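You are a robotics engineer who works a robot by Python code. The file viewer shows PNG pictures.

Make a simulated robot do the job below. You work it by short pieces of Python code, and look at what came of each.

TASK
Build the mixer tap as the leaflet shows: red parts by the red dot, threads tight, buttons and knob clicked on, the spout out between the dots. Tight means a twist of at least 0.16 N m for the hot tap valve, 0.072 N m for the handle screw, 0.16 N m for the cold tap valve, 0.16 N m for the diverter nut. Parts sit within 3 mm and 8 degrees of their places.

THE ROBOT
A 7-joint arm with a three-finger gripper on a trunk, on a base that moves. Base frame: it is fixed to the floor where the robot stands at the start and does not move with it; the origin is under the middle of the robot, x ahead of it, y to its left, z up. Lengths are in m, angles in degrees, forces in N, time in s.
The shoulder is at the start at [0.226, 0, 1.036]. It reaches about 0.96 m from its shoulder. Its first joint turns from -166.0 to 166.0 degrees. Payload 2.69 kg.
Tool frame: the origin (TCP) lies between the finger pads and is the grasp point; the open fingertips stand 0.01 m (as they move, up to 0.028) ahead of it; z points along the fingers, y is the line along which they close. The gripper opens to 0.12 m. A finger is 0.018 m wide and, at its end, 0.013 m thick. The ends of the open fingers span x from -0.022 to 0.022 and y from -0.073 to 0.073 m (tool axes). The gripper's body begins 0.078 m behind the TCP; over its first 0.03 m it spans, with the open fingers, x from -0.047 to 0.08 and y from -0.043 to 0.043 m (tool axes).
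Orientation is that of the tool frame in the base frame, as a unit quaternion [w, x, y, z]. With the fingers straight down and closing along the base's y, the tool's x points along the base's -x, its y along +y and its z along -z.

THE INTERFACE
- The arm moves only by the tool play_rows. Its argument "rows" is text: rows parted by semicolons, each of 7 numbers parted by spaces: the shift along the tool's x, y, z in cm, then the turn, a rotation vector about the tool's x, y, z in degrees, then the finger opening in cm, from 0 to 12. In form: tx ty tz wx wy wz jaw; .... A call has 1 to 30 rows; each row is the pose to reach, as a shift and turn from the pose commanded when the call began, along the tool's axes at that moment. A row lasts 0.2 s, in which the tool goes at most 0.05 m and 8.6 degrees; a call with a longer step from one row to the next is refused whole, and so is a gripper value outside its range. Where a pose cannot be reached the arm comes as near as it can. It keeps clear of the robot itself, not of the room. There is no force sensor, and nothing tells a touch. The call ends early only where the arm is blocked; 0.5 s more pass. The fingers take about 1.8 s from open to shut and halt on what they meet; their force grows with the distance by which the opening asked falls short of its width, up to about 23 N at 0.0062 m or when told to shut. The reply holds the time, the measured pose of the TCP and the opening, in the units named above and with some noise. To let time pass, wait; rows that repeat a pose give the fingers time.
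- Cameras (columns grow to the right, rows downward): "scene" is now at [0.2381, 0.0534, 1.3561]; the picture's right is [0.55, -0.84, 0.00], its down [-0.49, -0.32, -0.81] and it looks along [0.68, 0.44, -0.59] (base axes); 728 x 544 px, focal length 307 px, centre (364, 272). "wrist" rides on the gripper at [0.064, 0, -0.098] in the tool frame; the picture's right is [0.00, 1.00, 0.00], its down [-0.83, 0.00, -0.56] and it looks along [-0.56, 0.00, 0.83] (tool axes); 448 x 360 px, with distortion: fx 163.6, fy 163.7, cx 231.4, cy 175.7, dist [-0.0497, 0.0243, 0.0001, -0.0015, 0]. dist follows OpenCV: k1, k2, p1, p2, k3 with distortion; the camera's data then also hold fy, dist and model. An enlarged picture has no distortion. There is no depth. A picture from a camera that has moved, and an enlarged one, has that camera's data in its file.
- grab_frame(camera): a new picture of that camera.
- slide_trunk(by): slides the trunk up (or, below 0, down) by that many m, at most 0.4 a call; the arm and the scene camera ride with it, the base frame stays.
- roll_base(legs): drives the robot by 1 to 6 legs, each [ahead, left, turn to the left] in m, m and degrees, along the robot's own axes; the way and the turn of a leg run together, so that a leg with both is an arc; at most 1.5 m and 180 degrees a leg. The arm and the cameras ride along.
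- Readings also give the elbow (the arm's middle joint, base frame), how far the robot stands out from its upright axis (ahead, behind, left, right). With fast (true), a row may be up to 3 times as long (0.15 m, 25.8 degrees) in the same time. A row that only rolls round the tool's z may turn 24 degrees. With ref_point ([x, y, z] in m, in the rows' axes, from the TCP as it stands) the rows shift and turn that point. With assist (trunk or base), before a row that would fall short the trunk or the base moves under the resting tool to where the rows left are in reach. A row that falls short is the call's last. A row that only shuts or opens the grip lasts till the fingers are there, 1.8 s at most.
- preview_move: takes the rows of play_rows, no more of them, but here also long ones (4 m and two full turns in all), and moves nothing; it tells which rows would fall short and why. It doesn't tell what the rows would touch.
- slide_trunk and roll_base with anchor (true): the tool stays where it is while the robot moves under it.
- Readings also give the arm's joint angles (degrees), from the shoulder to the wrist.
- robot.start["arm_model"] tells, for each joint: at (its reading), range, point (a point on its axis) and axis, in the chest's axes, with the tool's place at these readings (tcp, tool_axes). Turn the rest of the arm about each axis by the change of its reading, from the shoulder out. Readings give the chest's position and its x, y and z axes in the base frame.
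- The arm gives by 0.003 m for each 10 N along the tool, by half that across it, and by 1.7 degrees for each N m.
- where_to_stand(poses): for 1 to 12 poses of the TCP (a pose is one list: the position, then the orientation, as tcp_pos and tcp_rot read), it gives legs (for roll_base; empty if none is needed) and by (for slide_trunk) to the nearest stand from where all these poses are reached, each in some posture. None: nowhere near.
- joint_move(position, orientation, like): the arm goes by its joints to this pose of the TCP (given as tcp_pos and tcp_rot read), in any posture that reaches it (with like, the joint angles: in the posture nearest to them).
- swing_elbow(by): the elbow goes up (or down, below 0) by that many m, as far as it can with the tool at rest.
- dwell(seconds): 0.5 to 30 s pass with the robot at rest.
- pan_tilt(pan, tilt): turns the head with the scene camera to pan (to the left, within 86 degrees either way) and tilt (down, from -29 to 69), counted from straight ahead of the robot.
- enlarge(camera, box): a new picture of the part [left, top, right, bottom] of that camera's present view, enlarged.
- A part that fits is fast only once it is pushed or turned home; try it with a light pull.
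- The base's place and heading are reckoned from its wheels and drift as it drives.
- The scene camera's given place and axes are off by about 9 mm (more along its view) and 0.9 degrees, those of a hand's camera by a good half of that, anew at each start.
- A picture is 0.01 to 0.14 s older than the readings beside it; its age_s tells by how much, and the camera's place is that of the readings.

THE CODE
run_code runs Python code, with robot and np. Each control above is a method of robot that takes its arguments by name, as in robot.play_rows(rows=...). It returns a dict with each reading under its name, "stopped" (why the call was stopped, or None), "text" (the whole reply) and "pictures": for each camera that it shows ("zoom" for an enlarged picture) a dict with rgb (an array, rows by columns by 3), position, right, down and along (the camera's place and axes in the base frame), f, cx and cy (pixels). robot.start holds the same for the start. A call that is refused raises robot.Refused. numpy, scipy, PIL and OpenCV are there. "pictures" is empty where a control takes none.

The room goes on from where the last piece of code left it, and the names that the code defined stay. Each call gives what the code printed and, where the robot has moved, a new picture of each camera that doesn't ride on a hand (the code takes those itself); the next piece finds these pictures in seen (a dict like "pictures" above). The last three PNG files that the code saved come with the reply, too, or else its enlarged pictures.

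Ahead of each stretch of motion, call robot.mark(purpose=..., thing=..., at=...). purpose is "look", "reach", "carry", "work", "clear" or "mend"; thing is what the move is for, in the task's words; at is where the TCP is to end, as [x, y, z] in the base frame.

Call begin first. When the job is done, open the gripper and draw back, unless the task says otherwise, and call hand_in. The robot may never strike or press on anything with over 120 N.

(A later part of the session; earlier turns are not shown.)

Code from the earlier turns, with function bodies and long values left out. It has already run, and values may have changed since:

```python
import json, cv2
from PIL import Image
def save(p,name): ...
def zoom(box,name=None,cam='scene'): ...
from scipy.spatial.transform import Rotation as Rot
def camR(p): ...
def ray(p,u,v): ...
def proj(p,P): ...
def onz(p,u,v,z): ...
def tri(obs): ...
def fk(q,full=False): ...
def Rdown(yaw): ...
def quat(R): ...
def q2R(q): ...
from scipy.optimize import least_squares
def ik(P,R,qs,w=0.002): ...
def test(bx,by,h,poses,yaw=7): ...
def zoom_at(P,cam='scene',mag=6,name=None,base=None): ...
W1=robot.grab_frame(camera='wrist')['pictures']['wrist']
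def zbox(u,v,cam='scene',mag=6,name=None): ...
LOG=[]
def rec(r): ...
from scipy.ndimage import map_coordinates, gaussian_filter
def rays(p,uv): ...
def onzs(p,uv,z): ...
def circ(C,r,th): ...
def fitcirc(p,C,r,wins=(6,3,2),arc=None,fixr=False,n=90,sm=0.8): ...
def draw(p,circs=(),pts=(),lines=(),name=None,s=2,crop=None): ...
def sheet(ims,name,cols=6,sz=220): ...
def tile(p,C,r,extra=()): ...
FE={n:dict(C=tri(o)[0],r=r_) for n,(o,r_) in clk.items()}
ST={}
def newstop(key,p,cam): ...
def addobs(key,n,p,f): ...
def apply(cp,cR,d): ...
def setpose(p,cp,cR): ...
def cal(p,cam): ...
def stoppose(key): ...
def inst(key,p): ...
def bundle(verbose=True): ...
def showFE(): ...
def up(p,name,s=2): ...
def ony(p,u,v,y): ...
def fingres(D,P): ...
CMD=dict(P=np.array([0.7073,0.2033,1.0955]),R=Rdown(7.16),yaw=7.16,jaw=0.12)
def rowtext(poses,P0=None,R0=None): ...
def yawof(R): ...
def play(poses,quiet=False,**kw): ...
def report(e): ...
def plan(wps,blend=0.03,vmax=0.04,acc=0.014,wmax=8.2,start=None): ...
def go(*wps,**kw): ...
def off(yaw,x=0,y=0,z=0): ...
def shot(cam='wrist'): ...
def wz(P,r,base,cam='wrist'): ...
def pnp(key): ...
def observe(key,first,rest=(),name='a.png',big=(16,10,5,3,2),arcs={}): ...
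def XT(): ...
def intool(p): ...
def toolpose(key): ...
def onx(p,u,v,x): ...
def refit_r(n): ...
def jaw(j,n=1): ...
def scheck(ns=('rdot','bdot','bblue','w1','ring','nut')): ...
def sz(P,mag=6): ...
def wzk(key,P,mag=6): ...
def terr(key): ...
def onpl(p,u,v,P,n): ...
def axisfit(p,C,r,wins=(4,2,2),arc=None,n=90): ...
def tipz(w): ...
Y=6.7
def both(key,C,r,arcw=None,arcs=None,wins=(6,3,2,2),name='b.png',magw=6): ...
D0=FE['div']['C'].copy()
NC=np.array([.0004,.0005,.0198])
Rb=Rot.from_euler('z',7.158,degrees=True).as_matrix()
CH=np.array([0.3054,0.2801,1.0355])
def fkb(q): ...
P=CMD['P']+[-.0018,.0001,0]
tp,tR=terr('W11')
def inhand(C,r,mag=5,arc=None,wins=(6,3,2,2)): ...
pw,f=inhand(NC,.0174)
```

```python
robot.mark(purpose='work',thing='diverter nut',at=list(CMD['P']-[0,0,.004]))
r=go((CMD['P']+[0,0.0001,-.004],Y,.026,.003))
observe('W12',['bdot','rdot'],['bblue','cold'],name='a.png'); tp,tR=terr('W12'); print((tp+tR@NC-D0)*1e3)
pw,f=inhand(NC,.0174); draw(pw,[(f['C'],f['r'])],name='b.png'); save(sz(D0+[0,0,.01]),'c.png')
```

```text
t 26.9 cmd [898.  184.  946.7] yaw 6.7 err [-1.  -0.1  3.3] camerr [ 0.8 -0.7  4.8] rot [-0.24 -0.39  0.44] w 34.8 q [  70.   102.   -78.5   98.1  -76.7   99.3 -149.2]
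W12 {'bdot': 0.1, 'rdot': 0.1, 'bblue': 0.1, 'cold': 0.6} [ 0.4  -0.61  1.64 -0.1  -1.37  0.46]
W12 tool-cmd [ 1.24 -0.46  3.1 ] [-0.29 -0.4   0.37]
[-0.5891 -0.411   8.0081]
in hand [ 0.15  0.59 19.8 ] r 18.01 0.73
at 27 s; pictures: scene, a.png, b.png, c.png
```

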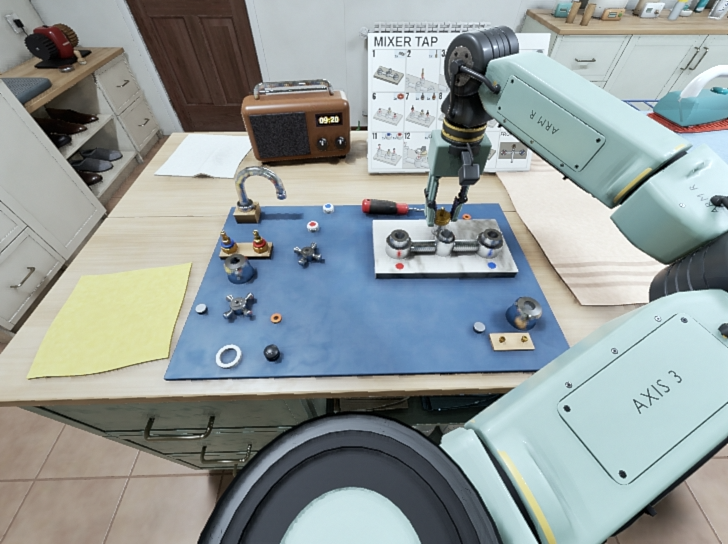

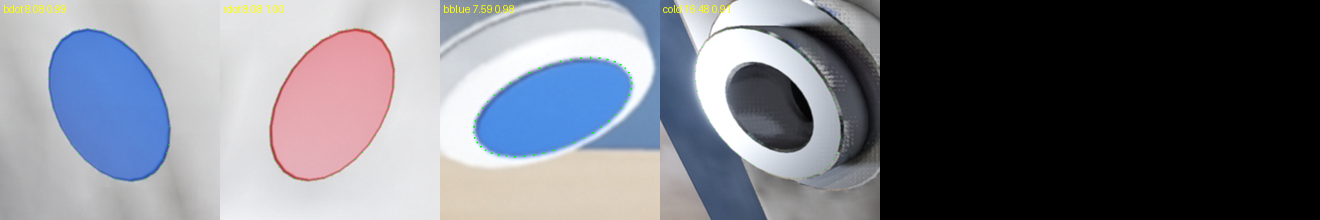

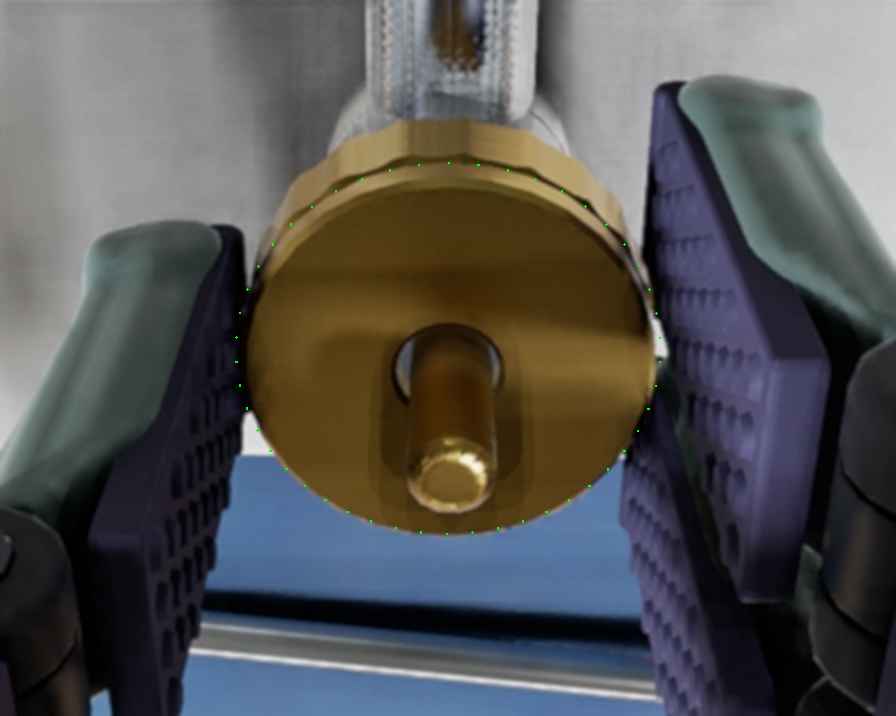

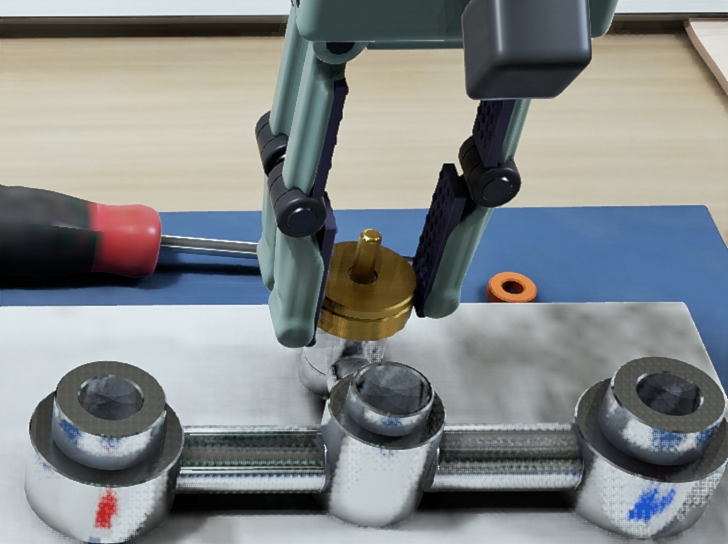

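```python
def roll(dyaw,dP=(0,0,0),j=None,rate=20):
    n=max(2,int(np.ceil(abs(dyaw)/rate))+1); w=np.ones(n); w[0]=w[-1]=.5; s=np.cumsum(w)/w.sum()
    return [(CMD['P']+np.array(dP)*t,Rdown(CMD['yaw']+dyaw*t),CMD['jaw'] if j is None else j) for t in s]
NUT0=sz(D0+[0,0,.01])
try: r=play(roll(-179,(0,.0005,.0003)))
except robot.Refused as e: print(e)
up(shot(),'w.png',2); save(sz(D0+[0,0,.01]),'c.png')
```

```text
t 29.4 cmd [898.  184.5 947. ] yaw -172.3 err [0.3 1.6 2.6] camerr [0.3 1.4 2.2] rot [-0.03  0.    0.29] w 34.8 q [ 70.9 109.9 -85.3  97.8 -69.6  91.8  27.4]
at 29 s; pictures: scene, w.png, c.png
```

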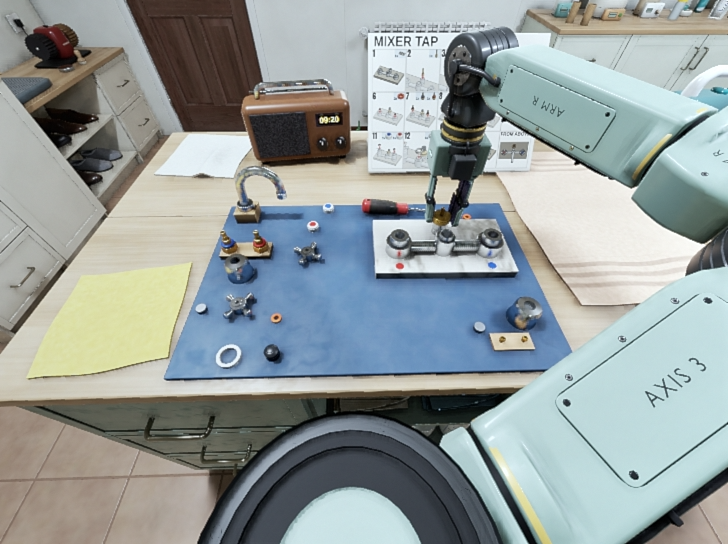

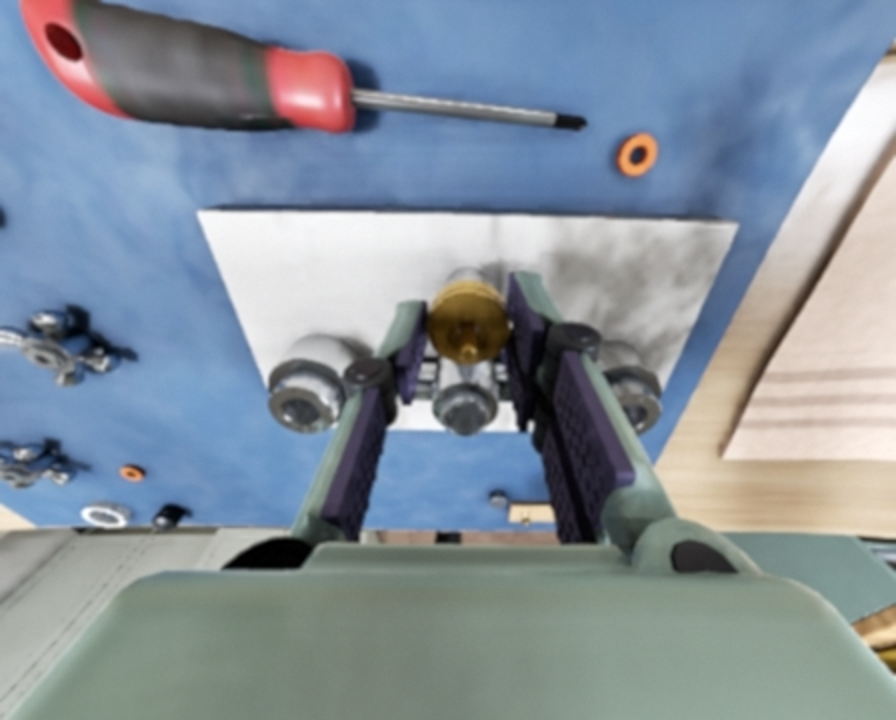

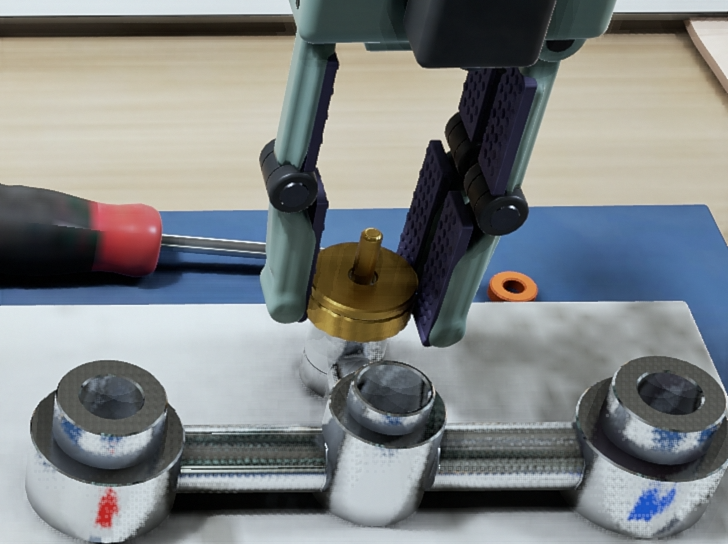

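```python
observe('W13',['w2','w1','ring'],['sp2','hot'],name='a.png',arcs=dict(hot=[(0,360)])); bundle(); D0=FE['div']['C'].copy()
for k in ('W11','W12','W13'): tp,tR=terr(k); print((tp+tR@[0,0,.02]-D0)*1e3)
def nuth(p,z=.9305):
    Q,rr,i=axisfit(inst('S1',p),np.r_[D0[:2],z],.0176,wins=(4,2,2),arc=[(-55,-20),(20,50),(150,240)]); return (Q*1e3).round(2),round(rr*1e3,2),round(i,2)
NUT1=sz(D0+[0,0,.01]); print(nuth(NUT0),nuth(NUT1),scheck(('rdot','bdot','w2','bred')))
sheet([(n,draw(p,[(nuth(p)[0]/1e3,nuth(p)[1]/1e3)],crop=[290,215,440,365],s=4)) for n,p in (('before',NUT0),('after',NUT1))],'b.png',cols=2,sz=600)
KSD=[wzk('W13',P,m) for P,m in (([.985,.17,.88],5),([.97,.29,.88],2))]
```

```text
W13 {'w2': 0.2, 'w1': 0.2, 'ring': 0.1, 'sp2': 0.2, 'hot': 0.8} [ 1.34 -1.44 -0.64  1.45 -0.65  0.01]
Dw [ -0.09  -2.65  -4.52   1.79 -10.32  -1.  ] [0.29 0.32 0.54 0.86 1.09 1.32] Ds [ 3.29 10.45 17.63 -1.43 -2.28 -8.85]
S0 [ 2.28  3.45 -4.32  0.23  0.72  0.13] {'rdot': 0.1, 'bdot': 0.1, 'bred': 0.1, 'bblue': 0.1, 'w1': 0.1, 'sp1': 0.1, 'sp2': 0.4, 'ring': 0.2, 'nut': 0.4, 'hot': 0.2, 'cold': 0.6, 'div': 1.0, 'mid': 0.4, 'sh1': 0.3, 'sh2': 0.9}
S1 [ 0.02 -0.01  0.13 -0.16 -0.15 -0.01] {'rdot': 0.1, 'bdot': 0.2, 'bred': 0.3, 'bblue': 0.1, 'w1': 0.1, 'w2': 0.2, 'sp1': 0.1, 'sp2': 0.1, 'ring': 0.1, 'nut': 0.4, 'hot': 0.5, 'cold': 0.6, 'div': 0.4, 'mid': 0.3, 'sh1': 0.2, 'sh2': 0.8}
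W1 [ 0.19  0.96 -0.27 -0.24  0.7  -0.43] {'rdot': 0.2, 'bdot': 0.1, 'w1': 0.1, 'w2': 0.4, 'sp2': 0.2, 'sp1': 0.1, 'bblue': 0.1, 'ring': 0.1, 'hot': 0.2, 'cold': 0.7, 'div': 0.2, 'sh2': 0.9}
W2 [-0.81 -0.55  1.02 -0.8   0.88  1.9 ] {'bred': 0.3, 'rdot': 0.2, 'bblue': 0.1, 'w2': 0.6, 'bdot': 0.2, 'nut': 0.2, 'hot': 1.0, 'cold': 0.2, 'div': 0.4}
W3 [-0.1  -0.63  0.31 -0.75 -0.97  0.58] {'bred': 0.2, 'rdot': 0.1, 'nut': 0.2, 'hot': 0.6}
W4 [-0.53  0.5  -1.52  0.33  0.35  1.5 ] {'bdot': 0.1, 'bblue': 0.0, 'cold': 0.2, 'div': 0.7}
W5 [-0.43  0.18 -0.94 -0.1  -0.56 -1.9 ] {'bdot': 0.1, 'cold': 0.2, 'div': 0.6}
W6 [ 0.18 -0.1  -0.21  0.64 -0.29 -1.03] {'bdot': 0.1, 'cold': 0.7, 'div': 0.1}
W7 [0.29 0.16 0.38 0.25 0.46 1.14] {'bred': 0.1, 'bblue': 0.1, 'nut': 0.1}
W8 [-0.06 -0.36 -0.01  0.25 -0.04  0.13] {'bred': 0.0}
W9 [ 1.35  0.45 -0.51  0.36  0.43 -1.4 ] {'bdot': 0.0, 'rdot': 0.2, 'bred': 0.2, 'w2': 0.4, 'bblue': 0.1}
W10 [-0.57 -0.28  0.36  0.2  -0.31 -0.22] {'bdot': 0.1, 'rdot': 0.1, 'bred': 0.2, 'w2': 0.3, 'bblue': 0.2}
W11 [-0.32  0.44 -0.15 -0.6   0.3  -0.91] {'bdot': 0.1, 'rdot': 0.3, 'bred': 0.3, 'bblue': 0.2}
W12 [ 0.75 -0.54  1.31  0.03 -0.96  0.48] {'bdot': 0.1, 'rdot': 0.1, 'bblue': 0.1, 'cold': 0.4}
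W13 [ 0.64 -0.45 -0.19  0.59 -0.03  0.24] {'w2': 0.0, 'w1': 0.1, 'ring': 0.0, 'sp2': 0.1, 'hot': 0.2}
W11 tool-cmd [ 1.84  0.17 -0.05] [-0.1  -0.07  0.37]
[ 1.0273 -0.657   7.9858]
W12 tool-cmd [ 1.05 -0.07  3.4 ] [-0.27 -0.39  0.38]
[ 0.3503 -0.8534  7.4328]
W13 tool-cmd [0.92 0.84 2.07] [-0.03 -0.03  0.28]
[0.0919 0.6477 6.4025]
(array([898.89, 184.77, 930.93]), np.float64(17.51), 0.9) (array([898.86, 184.66, 931.17]), np.float64(16.88), 0.91) {'rdot': array([-0.3, -0.5]), 'bdot': array([-0.6, -0.4]), 'w2': array([-0.4, -0. ]), 'bred': array([-0.2, -0.4])}
at 29 s; pictures: a.png, b.png
```

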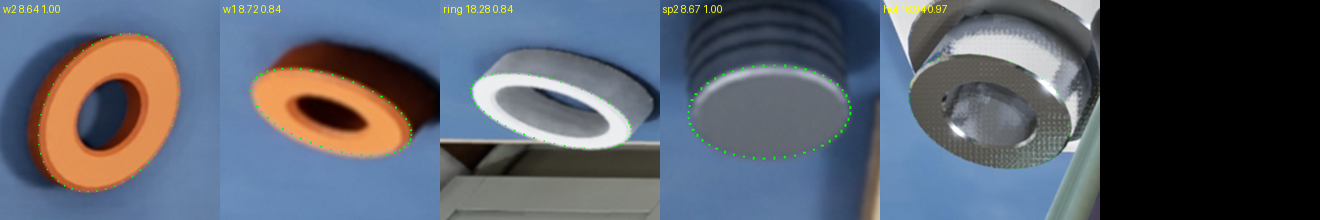

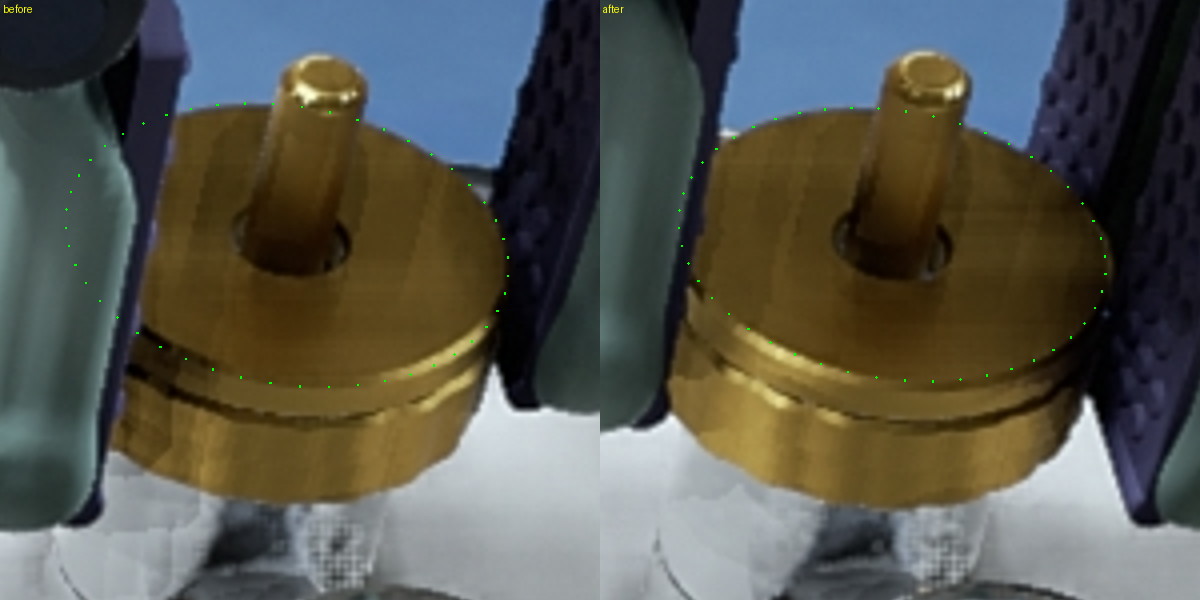

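```python
def hold(j,n=1,P=None): 
    return [(CMD['P'] if P is None else np.array(P),CMD['R'],j)]*n
def rollposes(P0,y0,P1,y1,j,rate=22,lift=0):
    n=max(2,int(np.ceil(abs(y1-y0)/rate))+1); w=np.ones(n); w[0]=w[-1]=.5; s=np.cumsum(w)/w.sum()
    return [(np.array(P0)+(np.array(P1)-P0)*t+[0,0,lift*min(1,np.sin(np.pi*t)*1.6)],Rdown(y0+(y1-y0)*t),j) for t in s]
def stroke(Pg,y0,y1,jopen,jgrip,sink,lift=0,rate=20):
    Pg=np.array(Pg); back=hold(jopen)+rollposes(CMD['P'],CMD['yaw'],Pg,y0,jopen,lift=lift)+[(Pg,Rdown(y0),jopen)]
    fwd=[(Pg,Rdown(y0),jgrip)]+rollposes(Pg,y0,Pg-[0,0,sink],y1,jgrip,rate=rate)
    if len(back+fwd)<=30: return play(back+fwd,_long=True)
    play(back,quiet=True,_long=True); return play(fwd,_long=True)
def match(a,b,box,m=14):
    A=cv2.cvtColor(a['rgb'],cv2.COLOR_RGB2GRAY).astype(np.float32); B=cv2.cvtColor(b['rgb'],cv2.COLOR_RGB2GRAY).astype(np.float32); l,t,r_,bt=[int(x) for x in box]
    R=cv2.matchTemplate(B[t-m:bt+m,l-m:r_+m],A[t:bt,l:r_],cv2.TM_CCOEFF_NORMED); y,x=np.unravel_index(R.argmax(),R.shape); y=np.clip(y,1,2*m-1);x=np.clip(x,1,2*m-1)
    sub=lambda a,b,c:0.5*(a-c)/(a-2*b+c)
    return np.array([x-m+sub(*R[y,x-1:x+2])-(b['cx']-a['cx']),y-m+sub(*R[y-1:y+2,x])-(b['cy']-a['cy'])]),R.max()
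def nutdrop(a,b):
    d,s=match(a,b,(335,310,385,345)); e,s2=match(a,b,(60,360,170,440)); return round((d-e)[1]*0.335/np.cos(np.radians(39)),2),round(s,2),round(s2,2)
print(nutdrop(NUT0,NUT1))
try: r=stroke([.8978,.1846,.9490],22,-198,.042,.0318,.0014,lift=.004)
except robot.Refused as e: print(e)
NUT2=sz(D0+[0,0,.01]); save(NUT2,'c.png'); print(nutdrop(NUT1,NUT2))
observe('W14',['w2','w1','ring'],['hot'],name='a.png'); tp,tR=terr('W14'); print((tp+tR@[0,0,.02]-D0)*1e3)
```

```text
(np.float64(0.78), np.float32(0.73), np.float32(0.99))
row 3 steps farther than a row can; nothing moved
(np.float64(0.0), np.float32(1.0), np.float32(1.0))
W14 {'w2': 0.0, 'w1': 0.1, 'ring': 0.0, 'hot': 0.2} [ 0.62 -0.46 -0.18  0.46  0.08  0.26]
W14 tool-cmd [0.91 0.85 2.07] [-0.04 -0.03  0.28]
[0.0767 0.6548 6.4036]
at 29 s; pictures: scene, c.png, a.png
```

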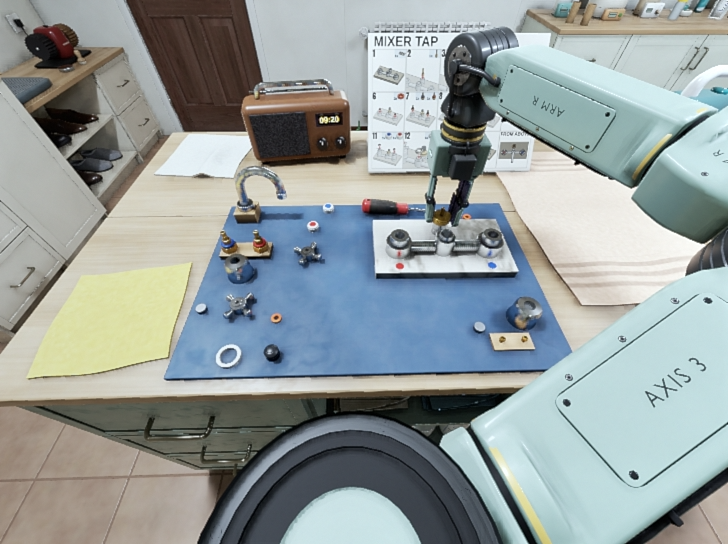

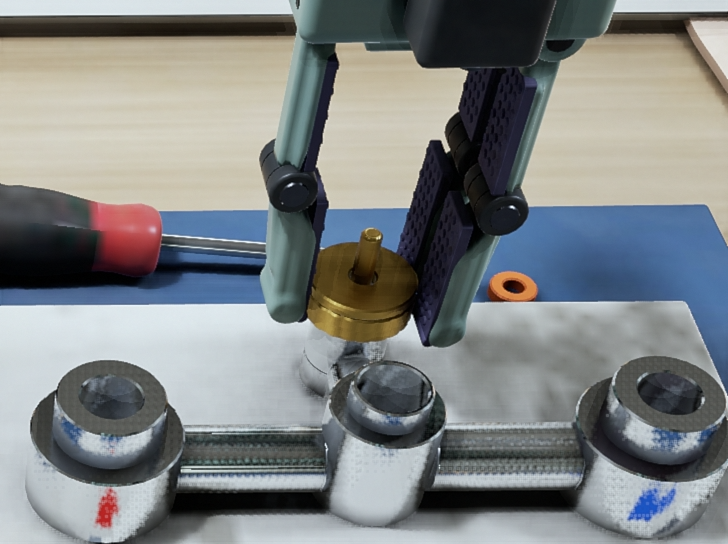

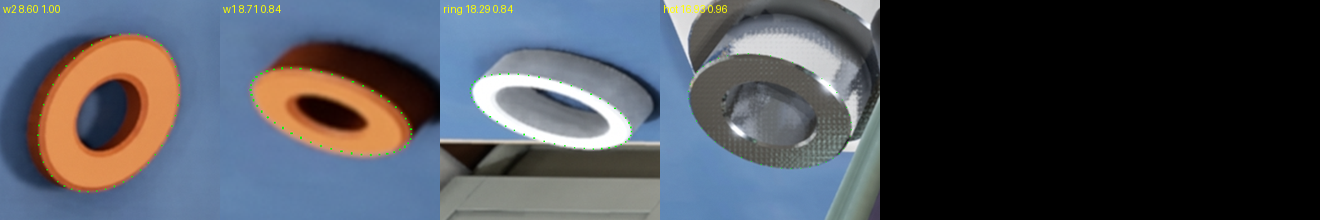

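```python
del ST['W14']
def rollposes(P0,y0,P1,y1,j,rate=22,lift=0):
    n=max(2,int(np.ceil(abs(y1-y0)/rate))+1); w=np.ones(n); w[0]=w[-1]=.5; s=np.cumsum(w)/w.sum()
    return [(np.array(P0)+(np.array(P1)-P0)*t+[0,0,lift*np.sin(np.pi*t)],Rdown(y0+(y1-y0)*t),j) for t in s]
r=stroke([.8978,.1846,.9490],22,-198,.041,.0318,.0012,lift=.004)
NUT2=sz(D0+[0,0,.01]); save(NUT2,'c.png'); print(nutdrop(NUT1,NUT2))
observe('W14',['w2','w1','ring'],['hot'],name='a.png'); tp,tR=terr('W14'); print((tp+tR@[0,0,.02]-D0)*1e3)
```

```text
t 35.9 cmd [897.8 184.6 947.8] yaw -198.0 err [-1.1  0.7  0.1] camerr [ 0.6 -0.2 -0.9] rot [0.03 0.25 0.14] w 34.8 q [ 71.1 111.3 -86.9  97.9 -68.3  90.2  52.7]
(np.float64(0.95), np.float32(0.71), np.float32(0.98))
W14 {'w2': 0.2, 'w1': 0.3, 'ring': 7.3, 'hot': 7.6} [-0.92 -0.5   0.3   0.45  0.34 -1.4 ]
W14 tool-cmd [ 1.1   0.53 -1.47] [0.05 0.22 0.22]
[-0.0306  0.5075  3.663 ]
at 36 s; pictures: scene, c.png, a.png
```

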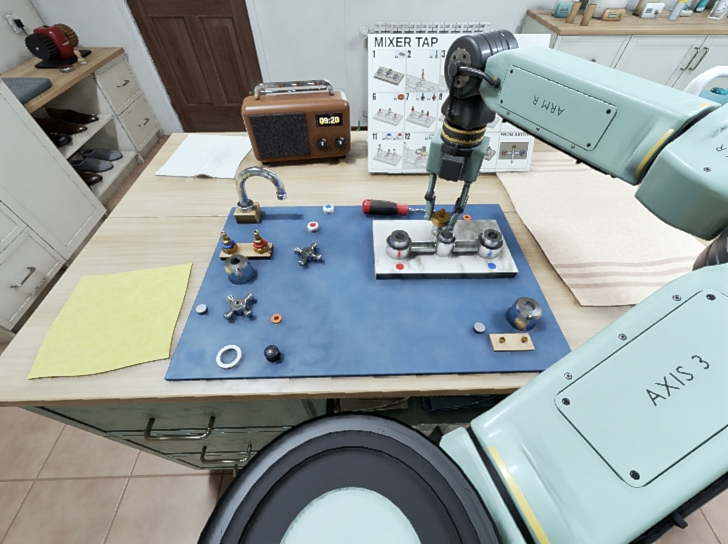

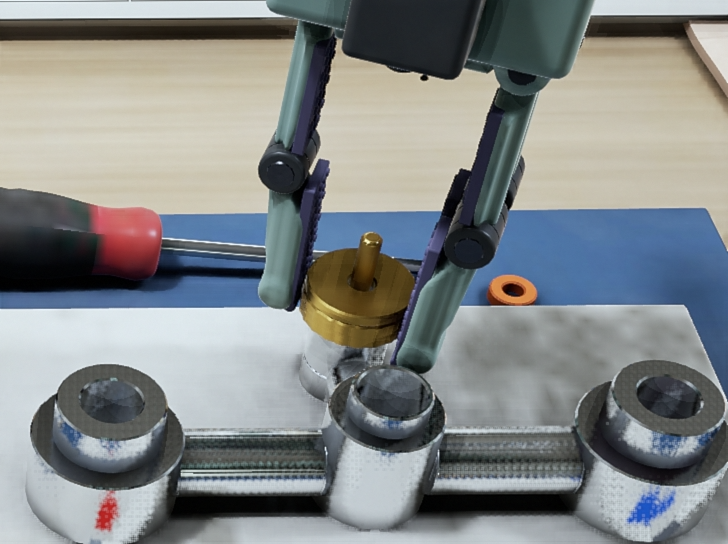

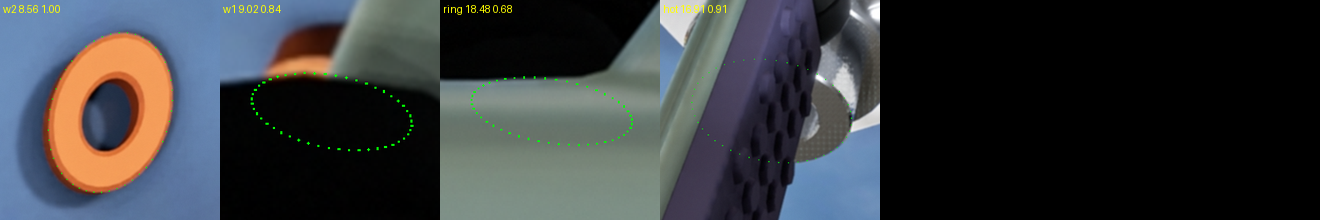

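```python
ST['W14']['obs']={}
def fkerr(L=None):
    L=L or LOG[-1]; p,R=fkb(L['q']); return ((p-L['CP'])*1e3).round(1),Rot.from_matrix(R@L['CR'].T).as_rotvec(degrees=True).round(2)
print(fkerr(LOG[-2]),fkerr())
r=stroke([.8978,.1846,.9484],22,-198,.041,.0318,.0009,lift=.0045)
NUT3=sz(D0+[0,0,.01]); save(NUT3,'c.png'); print(nutdrop(NUT2,NUT3),fkerr())
```

```text
(array([-0.1,  1.1,  1.4]), array([-0.01,  0.09,  0.1 ])) (array([-0.5, -0. , -2.3]), array([ 0.04,  0.27, -0.16]))
t 42.4 cmd [897.8 184.6 947.5] yaw -198.0 err [-1.4  0.7 -0.6] camerr [ 0.4 -0.3 -0.4] rot [ 0.02  0.25 -0.06] w 34.8 q [ 71.  109.8 -85.6  98.  -69.6  91.5  53.4]
(np.float64(0.91), np.float32(0.98), np.float32(0.99)) (array([-0.5,  0.7, -2. ]), array([ 0.09,  0.19, -0.22]))
at 42 s; pictures: scene, c.png
```

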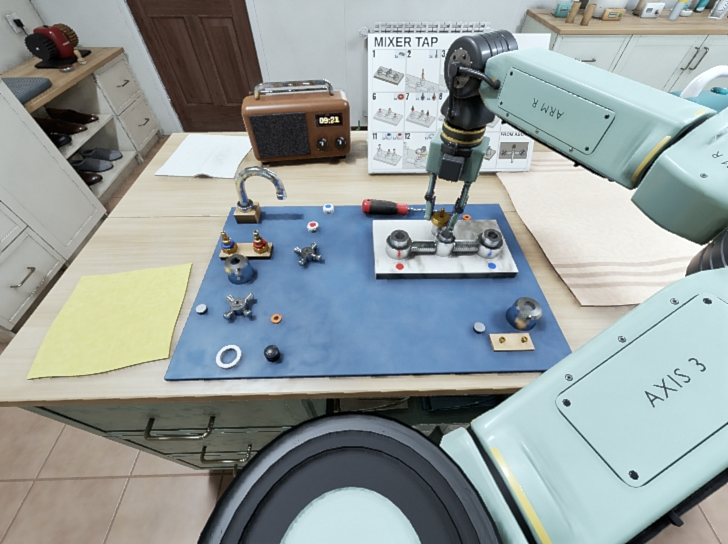

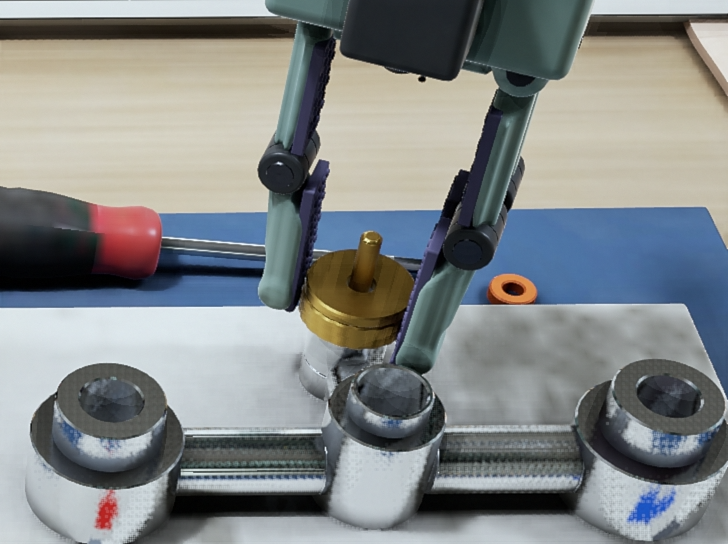

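```python
r=stroke([.8978,.1846,.9478],22,-198,.041,.0318,.0009,lift=.0045)
NUT4=sz(D0+[0,0,.01]); save(NUT4,'c.png'); print(nutdrop(NUT3,NUT4),fkerr())
```

```text
t 48.7 cmd [897.8 184.6 946.9] yaw -198.0 err [-0.6  0.3 -1. ] camerr [ 0.4 -0.5 -0.4] rot [-0.02  0.23  0.32] w 34.0 q [ 70.9 108.9 -85.   98.1 -70.5  92.3  53.6]
(np.float64(0.67), np.float32(0.93), np.float32(0.97)) (array([-0.7,  0.5, -2.6]), array([-0.08,  0.24, -0.05]))
at 49 s; pictures: scene, c.png
```

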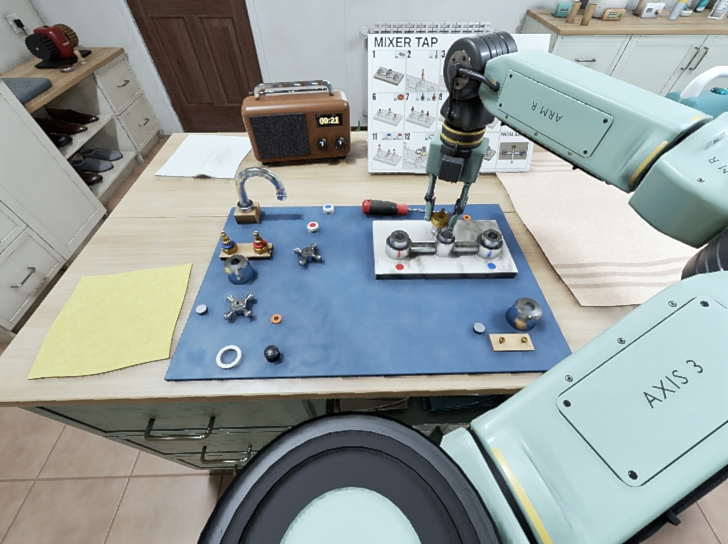

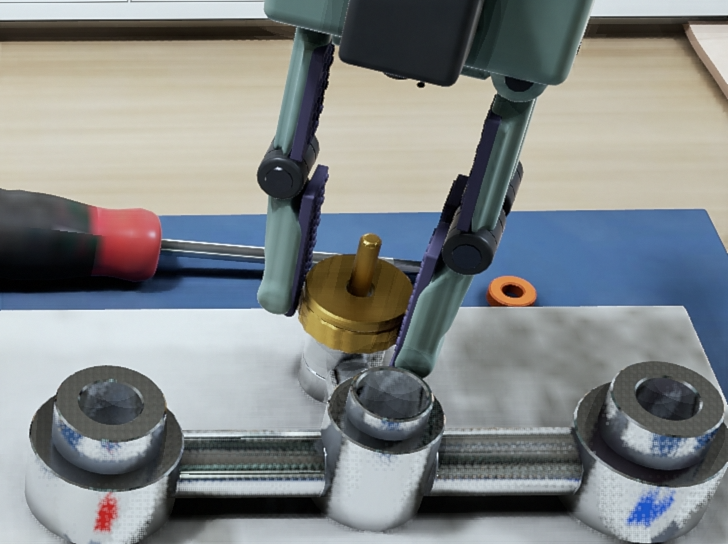

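```python
def tiles():
    return [zbox(u,v,'wrist',2.5) for u,v in ((90,72),(224,66),(358,72),(80,200),(370,200))]
def curpose():  # camera pose from the command, good enough for small changes
    xp,xR=XT(); return CMD['P']+np.array([.001,0,0])+CMD['R']@xp,CMD['R']@xR
def delta(TA,TB,pose=None,z=0.875,show=None):
    cp,cR=pose or curpose(); Pw=[];xy=[];ims=[]
    for a,b in zip(TA,TB):
        A=cv2.cvtColor(a['rgb'],cv2.COLOR_RGB2GRAY);B=cv2.cvtColor(b['rgb'],cv2.COLOR_RGB2GRAY)
        A=cv2.GaussianBlur(A,(0,0),.8);B=cv2.GaussianBlur(B,(0,0),.8)
        pts=cv2.goodFeaturesToTrack(A,150,0.01,9,blockSize=7)
        if pts is None: continue
        q,st,er=cv2.calcOpticalFlowPyrLK(A,B,pts,None,winSize=(17,17),maxLevel=2); bk,_,_=cv2.calcOpticalFlowPyrLK(B,A,q,None,winSize=(17,17),maxLevel=2)
        pts,q,bk=pts[:,0]+.5,q[:,0]+.5,bk[:,0]+.5; pa=setpose(a,cp,cR); P=onzs(pa,pts,z)
        un=pts[:,0]*0+(pts[:,0]-a['cx'])/a['f']*163.6+231.4; vn=(pts[:,1]-a['cy'])/a['f']*163.6+175.7
        grip=(vn>258)|((vn>125)&(np.abs(un-235)<45+(vn-125)*0.62))
        ok=(st[:,0]==1)&(np.linalg.norm(bk-pts,axis=1)<.15)&(er[:,0]<6)&~grip&(P[:,0]>.57)&(P[:,0]<1.1)
        Pw+=list(P[ok]); xy+=list((q[ok]-[b['cx'],b['cy']])/b['f'])
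    Pw,xy=np.array(Pw),np.array(xy)
    def f(x):
        R=Rot.from_rotvec(x[3:]/1e3).as_matrix(); c=CMD['P']+x[:3]/1e3+R@(cp-CMD['P']); q=(Pw-c)@(R@cR); return ((q[:,:2]/q[:,2:]-xy)*400).ravel()
    so=least_squares(f,np.zeros(6),loss='cauchy',f_scale=.15)
    print('n',len(Pw),'shift mm',so.x[:3].round(2),'turn deg',np.degrees(so.x[3:]/1e3).round(3),'res',np.median(np.abs(so.fun)).round(2),'-> twist N m %.2f'%(-np.degrees(so.x[5]/1e3)/1.7)); return so.x
TA=tiles(); qa=LOG[-1]['q']
r=play(hold(.041)); TB=tiles(); delta(TA,TB); print(LOG[-1]['q']-qa)
```

```text
t 49.4 cmd [897.8 184.6 946.9] yaw -198.0 err [0.2 0.2 0.6] camerr [ 1.9 -0.3 -0. ] rot [-0.02 -0.32  0.1 ] w 41.3 q [ 71.1 108.9 -84.8  98.3 -70.6  92.   53.7]
n 208 shift mm [0.96 0.14 1.03] turn deg [ 0.063 -0.542 -0.159] res 0.37 -> twist N m 0.09
[ 0.2  0.   0.2  0.2 -0.1 -0.3  0.1]
at 49 s; pictures: scene, 266_zoom.png, 267_zoom.png, 268_zoom.png
```

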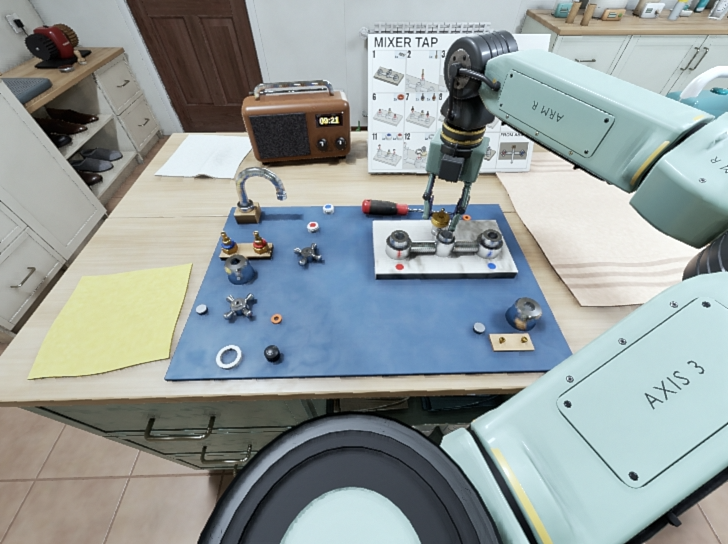

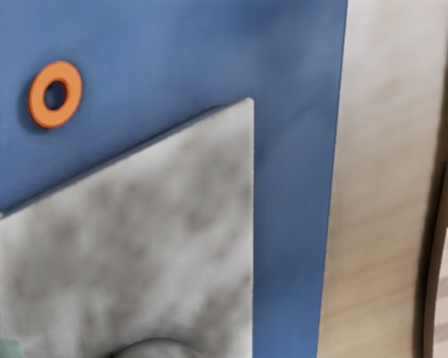

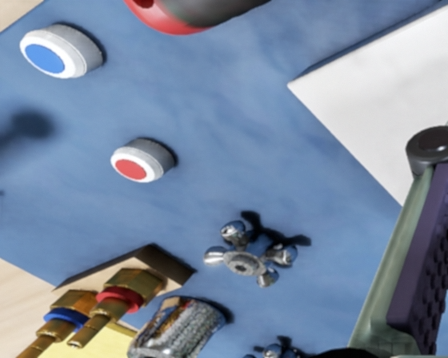

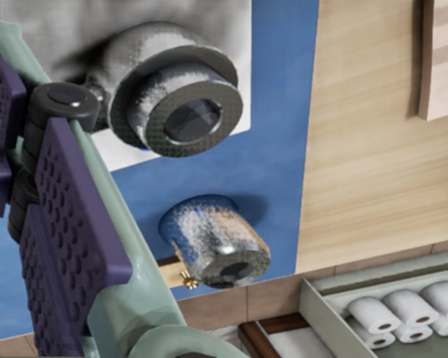

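```python
Pg=np.array([.8971,.1846,.9462])
r=play(rollposes(CMD['P'],CMD['yaw'],Pg,-135,.041)+[(Pg,Rdown(-135),.041),(Pg,Rdown(-135),.026)])
na=intool(zbox(232,165,'wrist',5)); sa=sz(D0+[0,0,.01])
r=play(rollposes(Pg,-135,Pg,-180,.026,rate=10))
nb=intool(zbox(232,165,'wrist',5)); NUT5=sz(D0+[0,0,.01]); print(nutdrop(sa,NUT5),fkerr()); TA=tiles(); qa=LOG[-1]['q']
def contrast(p,box):
    a=np.asarray(Image.fromarray(p['rgb']).crop(box)).astype(float); lo,hi=np.percentile(a,[2,98]); return Image.fromarray(np.clip((a-lo)/(hi-lo)*255,0,255).astype(np.uint8))
sheet([('gripped',contrast(na,(110,40,350,280))),('turned',contrast(nb,(110,40,350,280))),('',contrast(sa,(290,215,440,365))),('',contrast(NUT5,(290,215,440,365)))],'a.png',cols=2,sz=560)
```

```text
t 51.6 cmd [897.1 184.6 946.2] yaw -135.0 err [-0.6 -1.2 -0.6] camerr [ 0.9 -0.5 -0.8] rot [ 0.2  -0.11  0.14] w 35.0 q [ 70.4 103.3 -80.1  98.1 -75.1  97.5  -7.7]
t 53.2 cmd [897.1 184.6 946.2] yaw -180.0 err [-0.3 -0.9 -0.8] camerr [0.  0.5 0.3] rot [ 0.29 -0.2   0.17] w 35.0 q [ 71.  107.1 -83.3  98.2 -72.   93.7  36.1]
(np.float64(5.96), np.float32(0.5), np.float32(0.98)) (array([ 0.3, -0.1, -0.9]), array([ 0.2 , -0.13, -0.11]))
at 53 s; pictures: scene, a.png
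```

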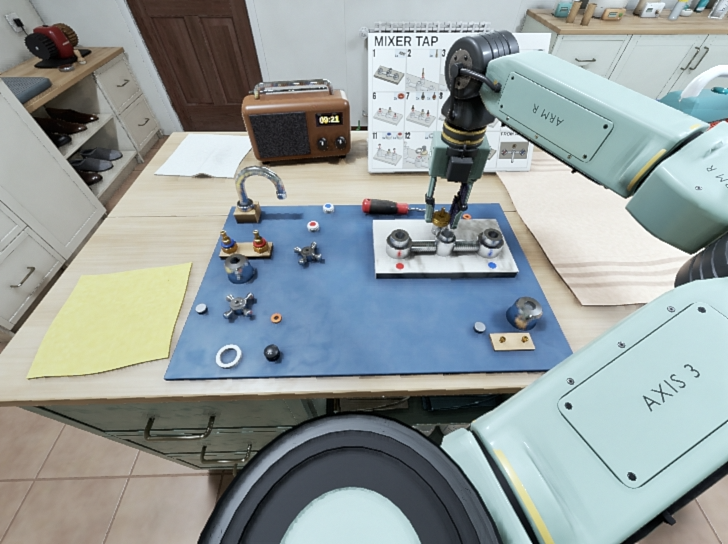

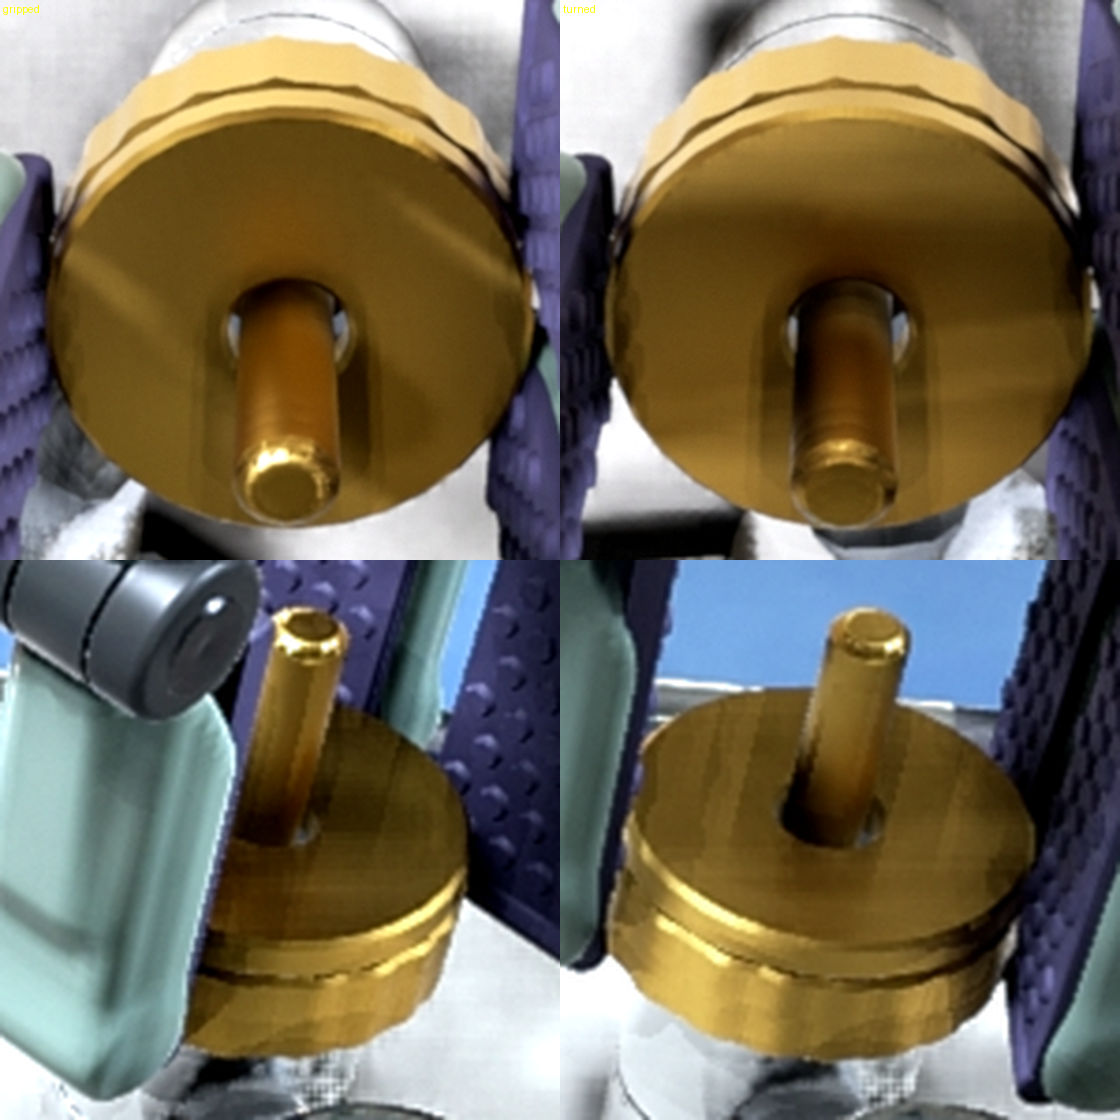

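```python
def edge_v(p,u0,u1,v0,v1):
    a=p['rgb'][v0:v1,u0:u1].astype(float); g=gaussian_filter(a[...,2],0.7); d=np.diff(g,axis=0); k=d.argmax(0).clip(1,len(d)-2); i=np.arange(len(k)); x,y,z=d[k-1,i],d[k,i],d[k+1,i]
    return v0+k+1+.5*(x-z)/(x-2*y+z)-p['cy']
for n,p in (('0',NUT0),('1',NUT1),('2',NUT2),('3',NUT3),('4',NUT4),('5',NUT5)):
    e,s=match(NUT0,p,(60,360,170,440)); print(n,((np.median(edge_v(p,340,375,325,362))-e[1]-np.median(edge_v(NUT0,340,375,325,362)))*0.335/np.cos(np.radians(39))).round(2))
sheet([(n,contrast(p,(290,215,440,365))) for n,p in (('2',NUT2),('3',NUT3),('4',NUT4),('5',NUT5))],'a.png',cols=2,sz=560)
```

```text
0 0.01
1 0.9
2 1.71
3 2.57
4 5.77
5 3.83
at 53 s; pictures: a.png
```

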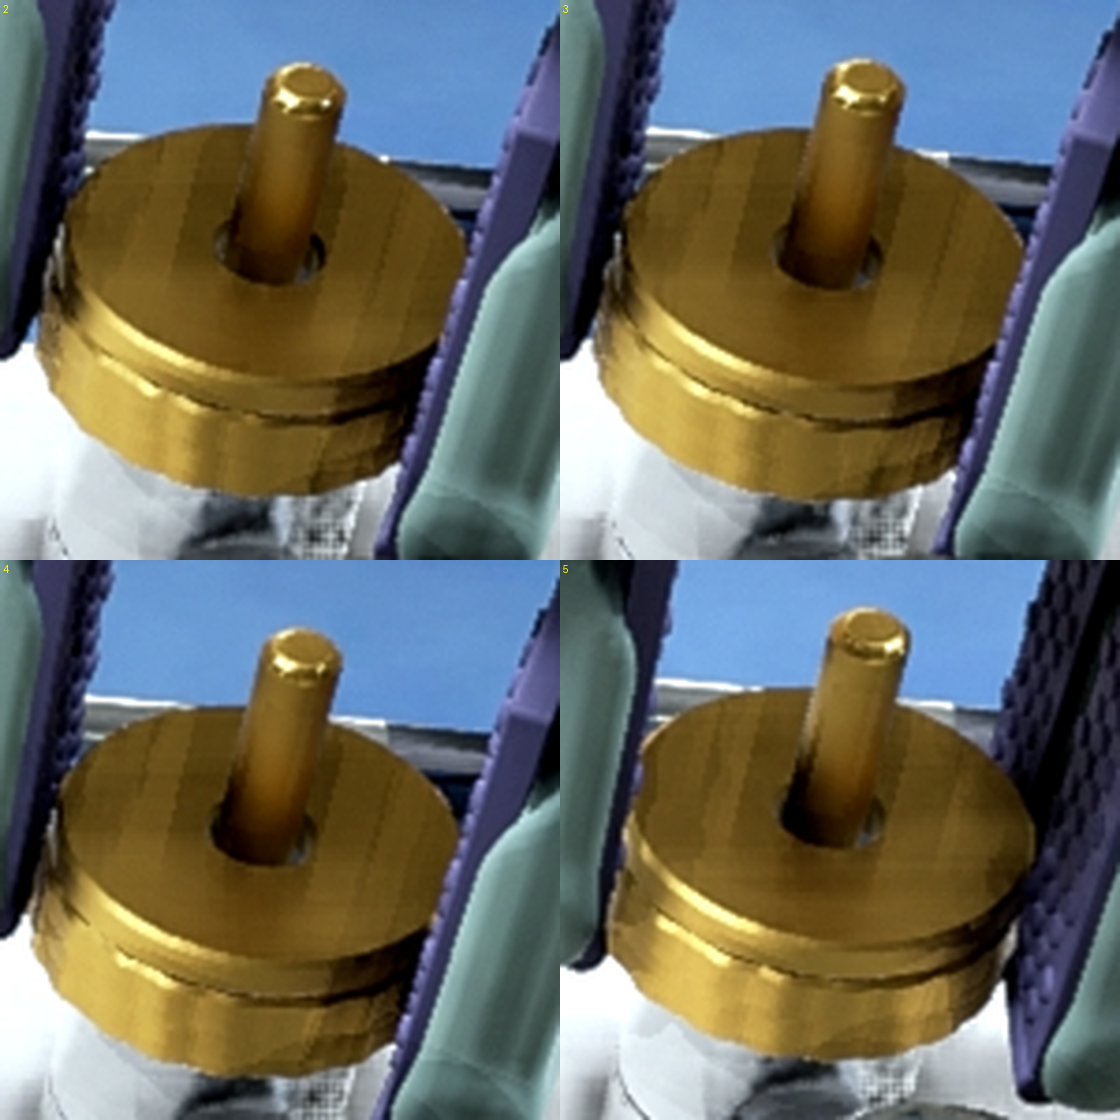

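```python
def nutz(p):
    e,s=match(NUT0,p,(60,360,170,440)); v0=int(336+e[1]+p['cy']-NUT0['cy']); 
    return ((np.median(edge_v(p,335,365,v0+2,v0+18))-e[1]-np.median(edge_v(NUT0,335,365,325,350)))*0.335/np.cos(np.radians(39))).round(2)
print([nutz(p) for p in (NUT2,NUT3,NUT4,NUT5)])
r=stroke([.8972,.1848,.9464],22,-188,.041,.030,.0007,lift=.0048)
NUT6=sz(D0+[0,0,.01]); print(nutz(NUT6),fkerr()); TA=tiles(); qa=LOG[-1]['q']; nc=intool(zbox(232,165,'wrist',5))
sheet([('5',contrast(nb,(110,40,350,280))),('6',contrast(nc,(110,40,350,280))),('',contrast(NUT5,(290,215,440,365))),('',contrast(NUT6,(290,215,440,365)))],'a.png',cols=2,sz=560)
```

```text
[np.float64(1.59), np.float64(2.63), np.float64(3.41), np.float64(3.62)]
t 59.7 cmd [897.2 184.8 945.7] yaw -188.0 err [ 0.   0.7 -0.3] camerr [ 1.5 -0.4 -0.6] rot [0.  0.1 0.5] w 34.2 q [ 71.3 111.1 -86.6  98.2 -68.6  90.2  42.6]
4.45 (array([-0.4, -0.3, -0. ]), array([0.03, 0.03, 0.13]))
at 60 s; pictures: scene, a.png
```

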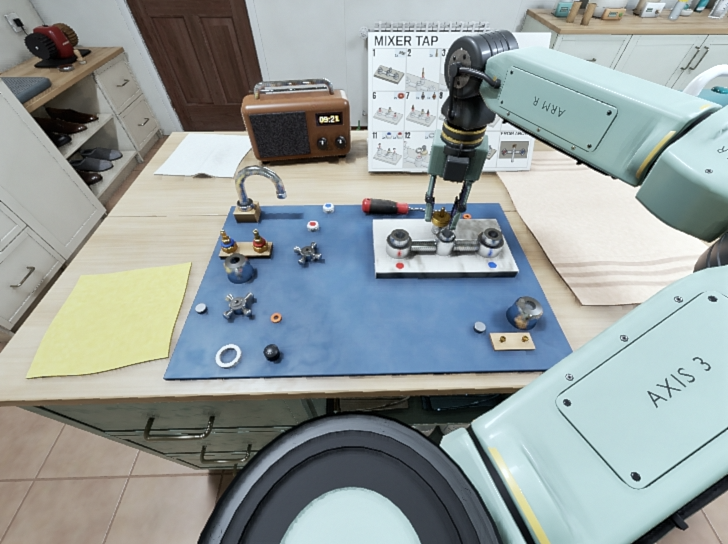

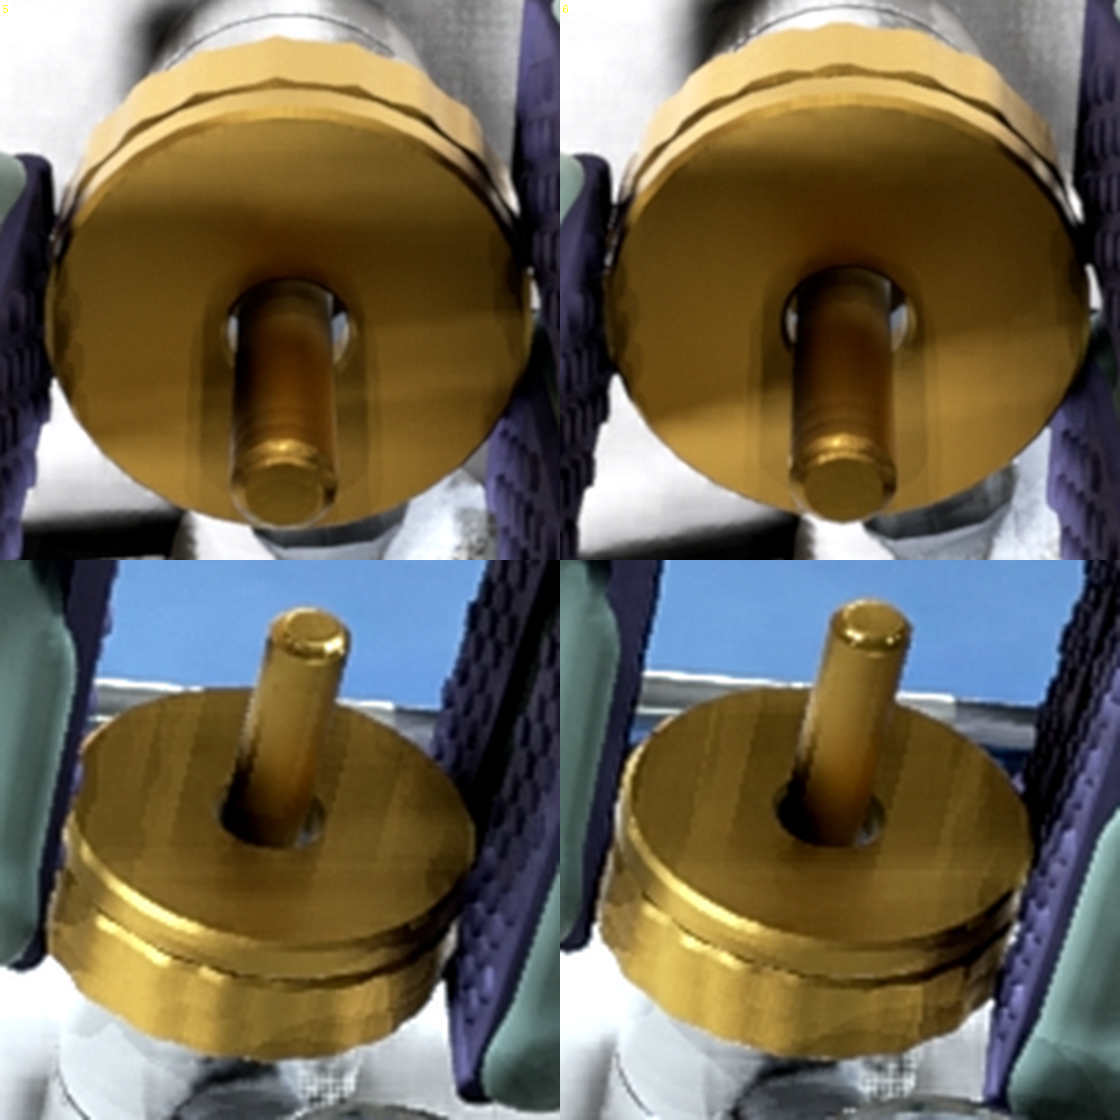

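```python
T6=TA; Pg=CMD['P'].copy()
r=play(hold(.026)+rollposes(Pg,-188,Pg,-200,.026,rate=4))
NUT7=sz(D0+[0,0,.01]); print(nutz(NUT7),fkerr()); TA=tiles(); qa=LOG[-1]['q']; nd=intool(zbox(232,165,'wrist',5))
sheet([('6',contrast(nc,(110,40,350,280))),('7',contrast(nd,(110,40,350,280))),('',contrast(NUT6,(290,215,440,365))),('',contrast(NUT7,(290,215,440,365)))],'a.png',cols=2,sz=560)
```

```text
t 61.0 cmd [897.2 184.8 945.7] yaw -200.0 err [ 0.9  0.2 -0.3] camerr [ 2.4  0.7 -0.4] rot [ 0.03 -0.28  1.07] w 35.0 q [ 71.1 109.  -85.   98.4 -70.5  91.8  54.9]
4.26 (array([ 0. ,  0.9, -1.5]), array([ 0.06, -0.14,  0.73]))
at 61 s; pictures: scene, a.png
```

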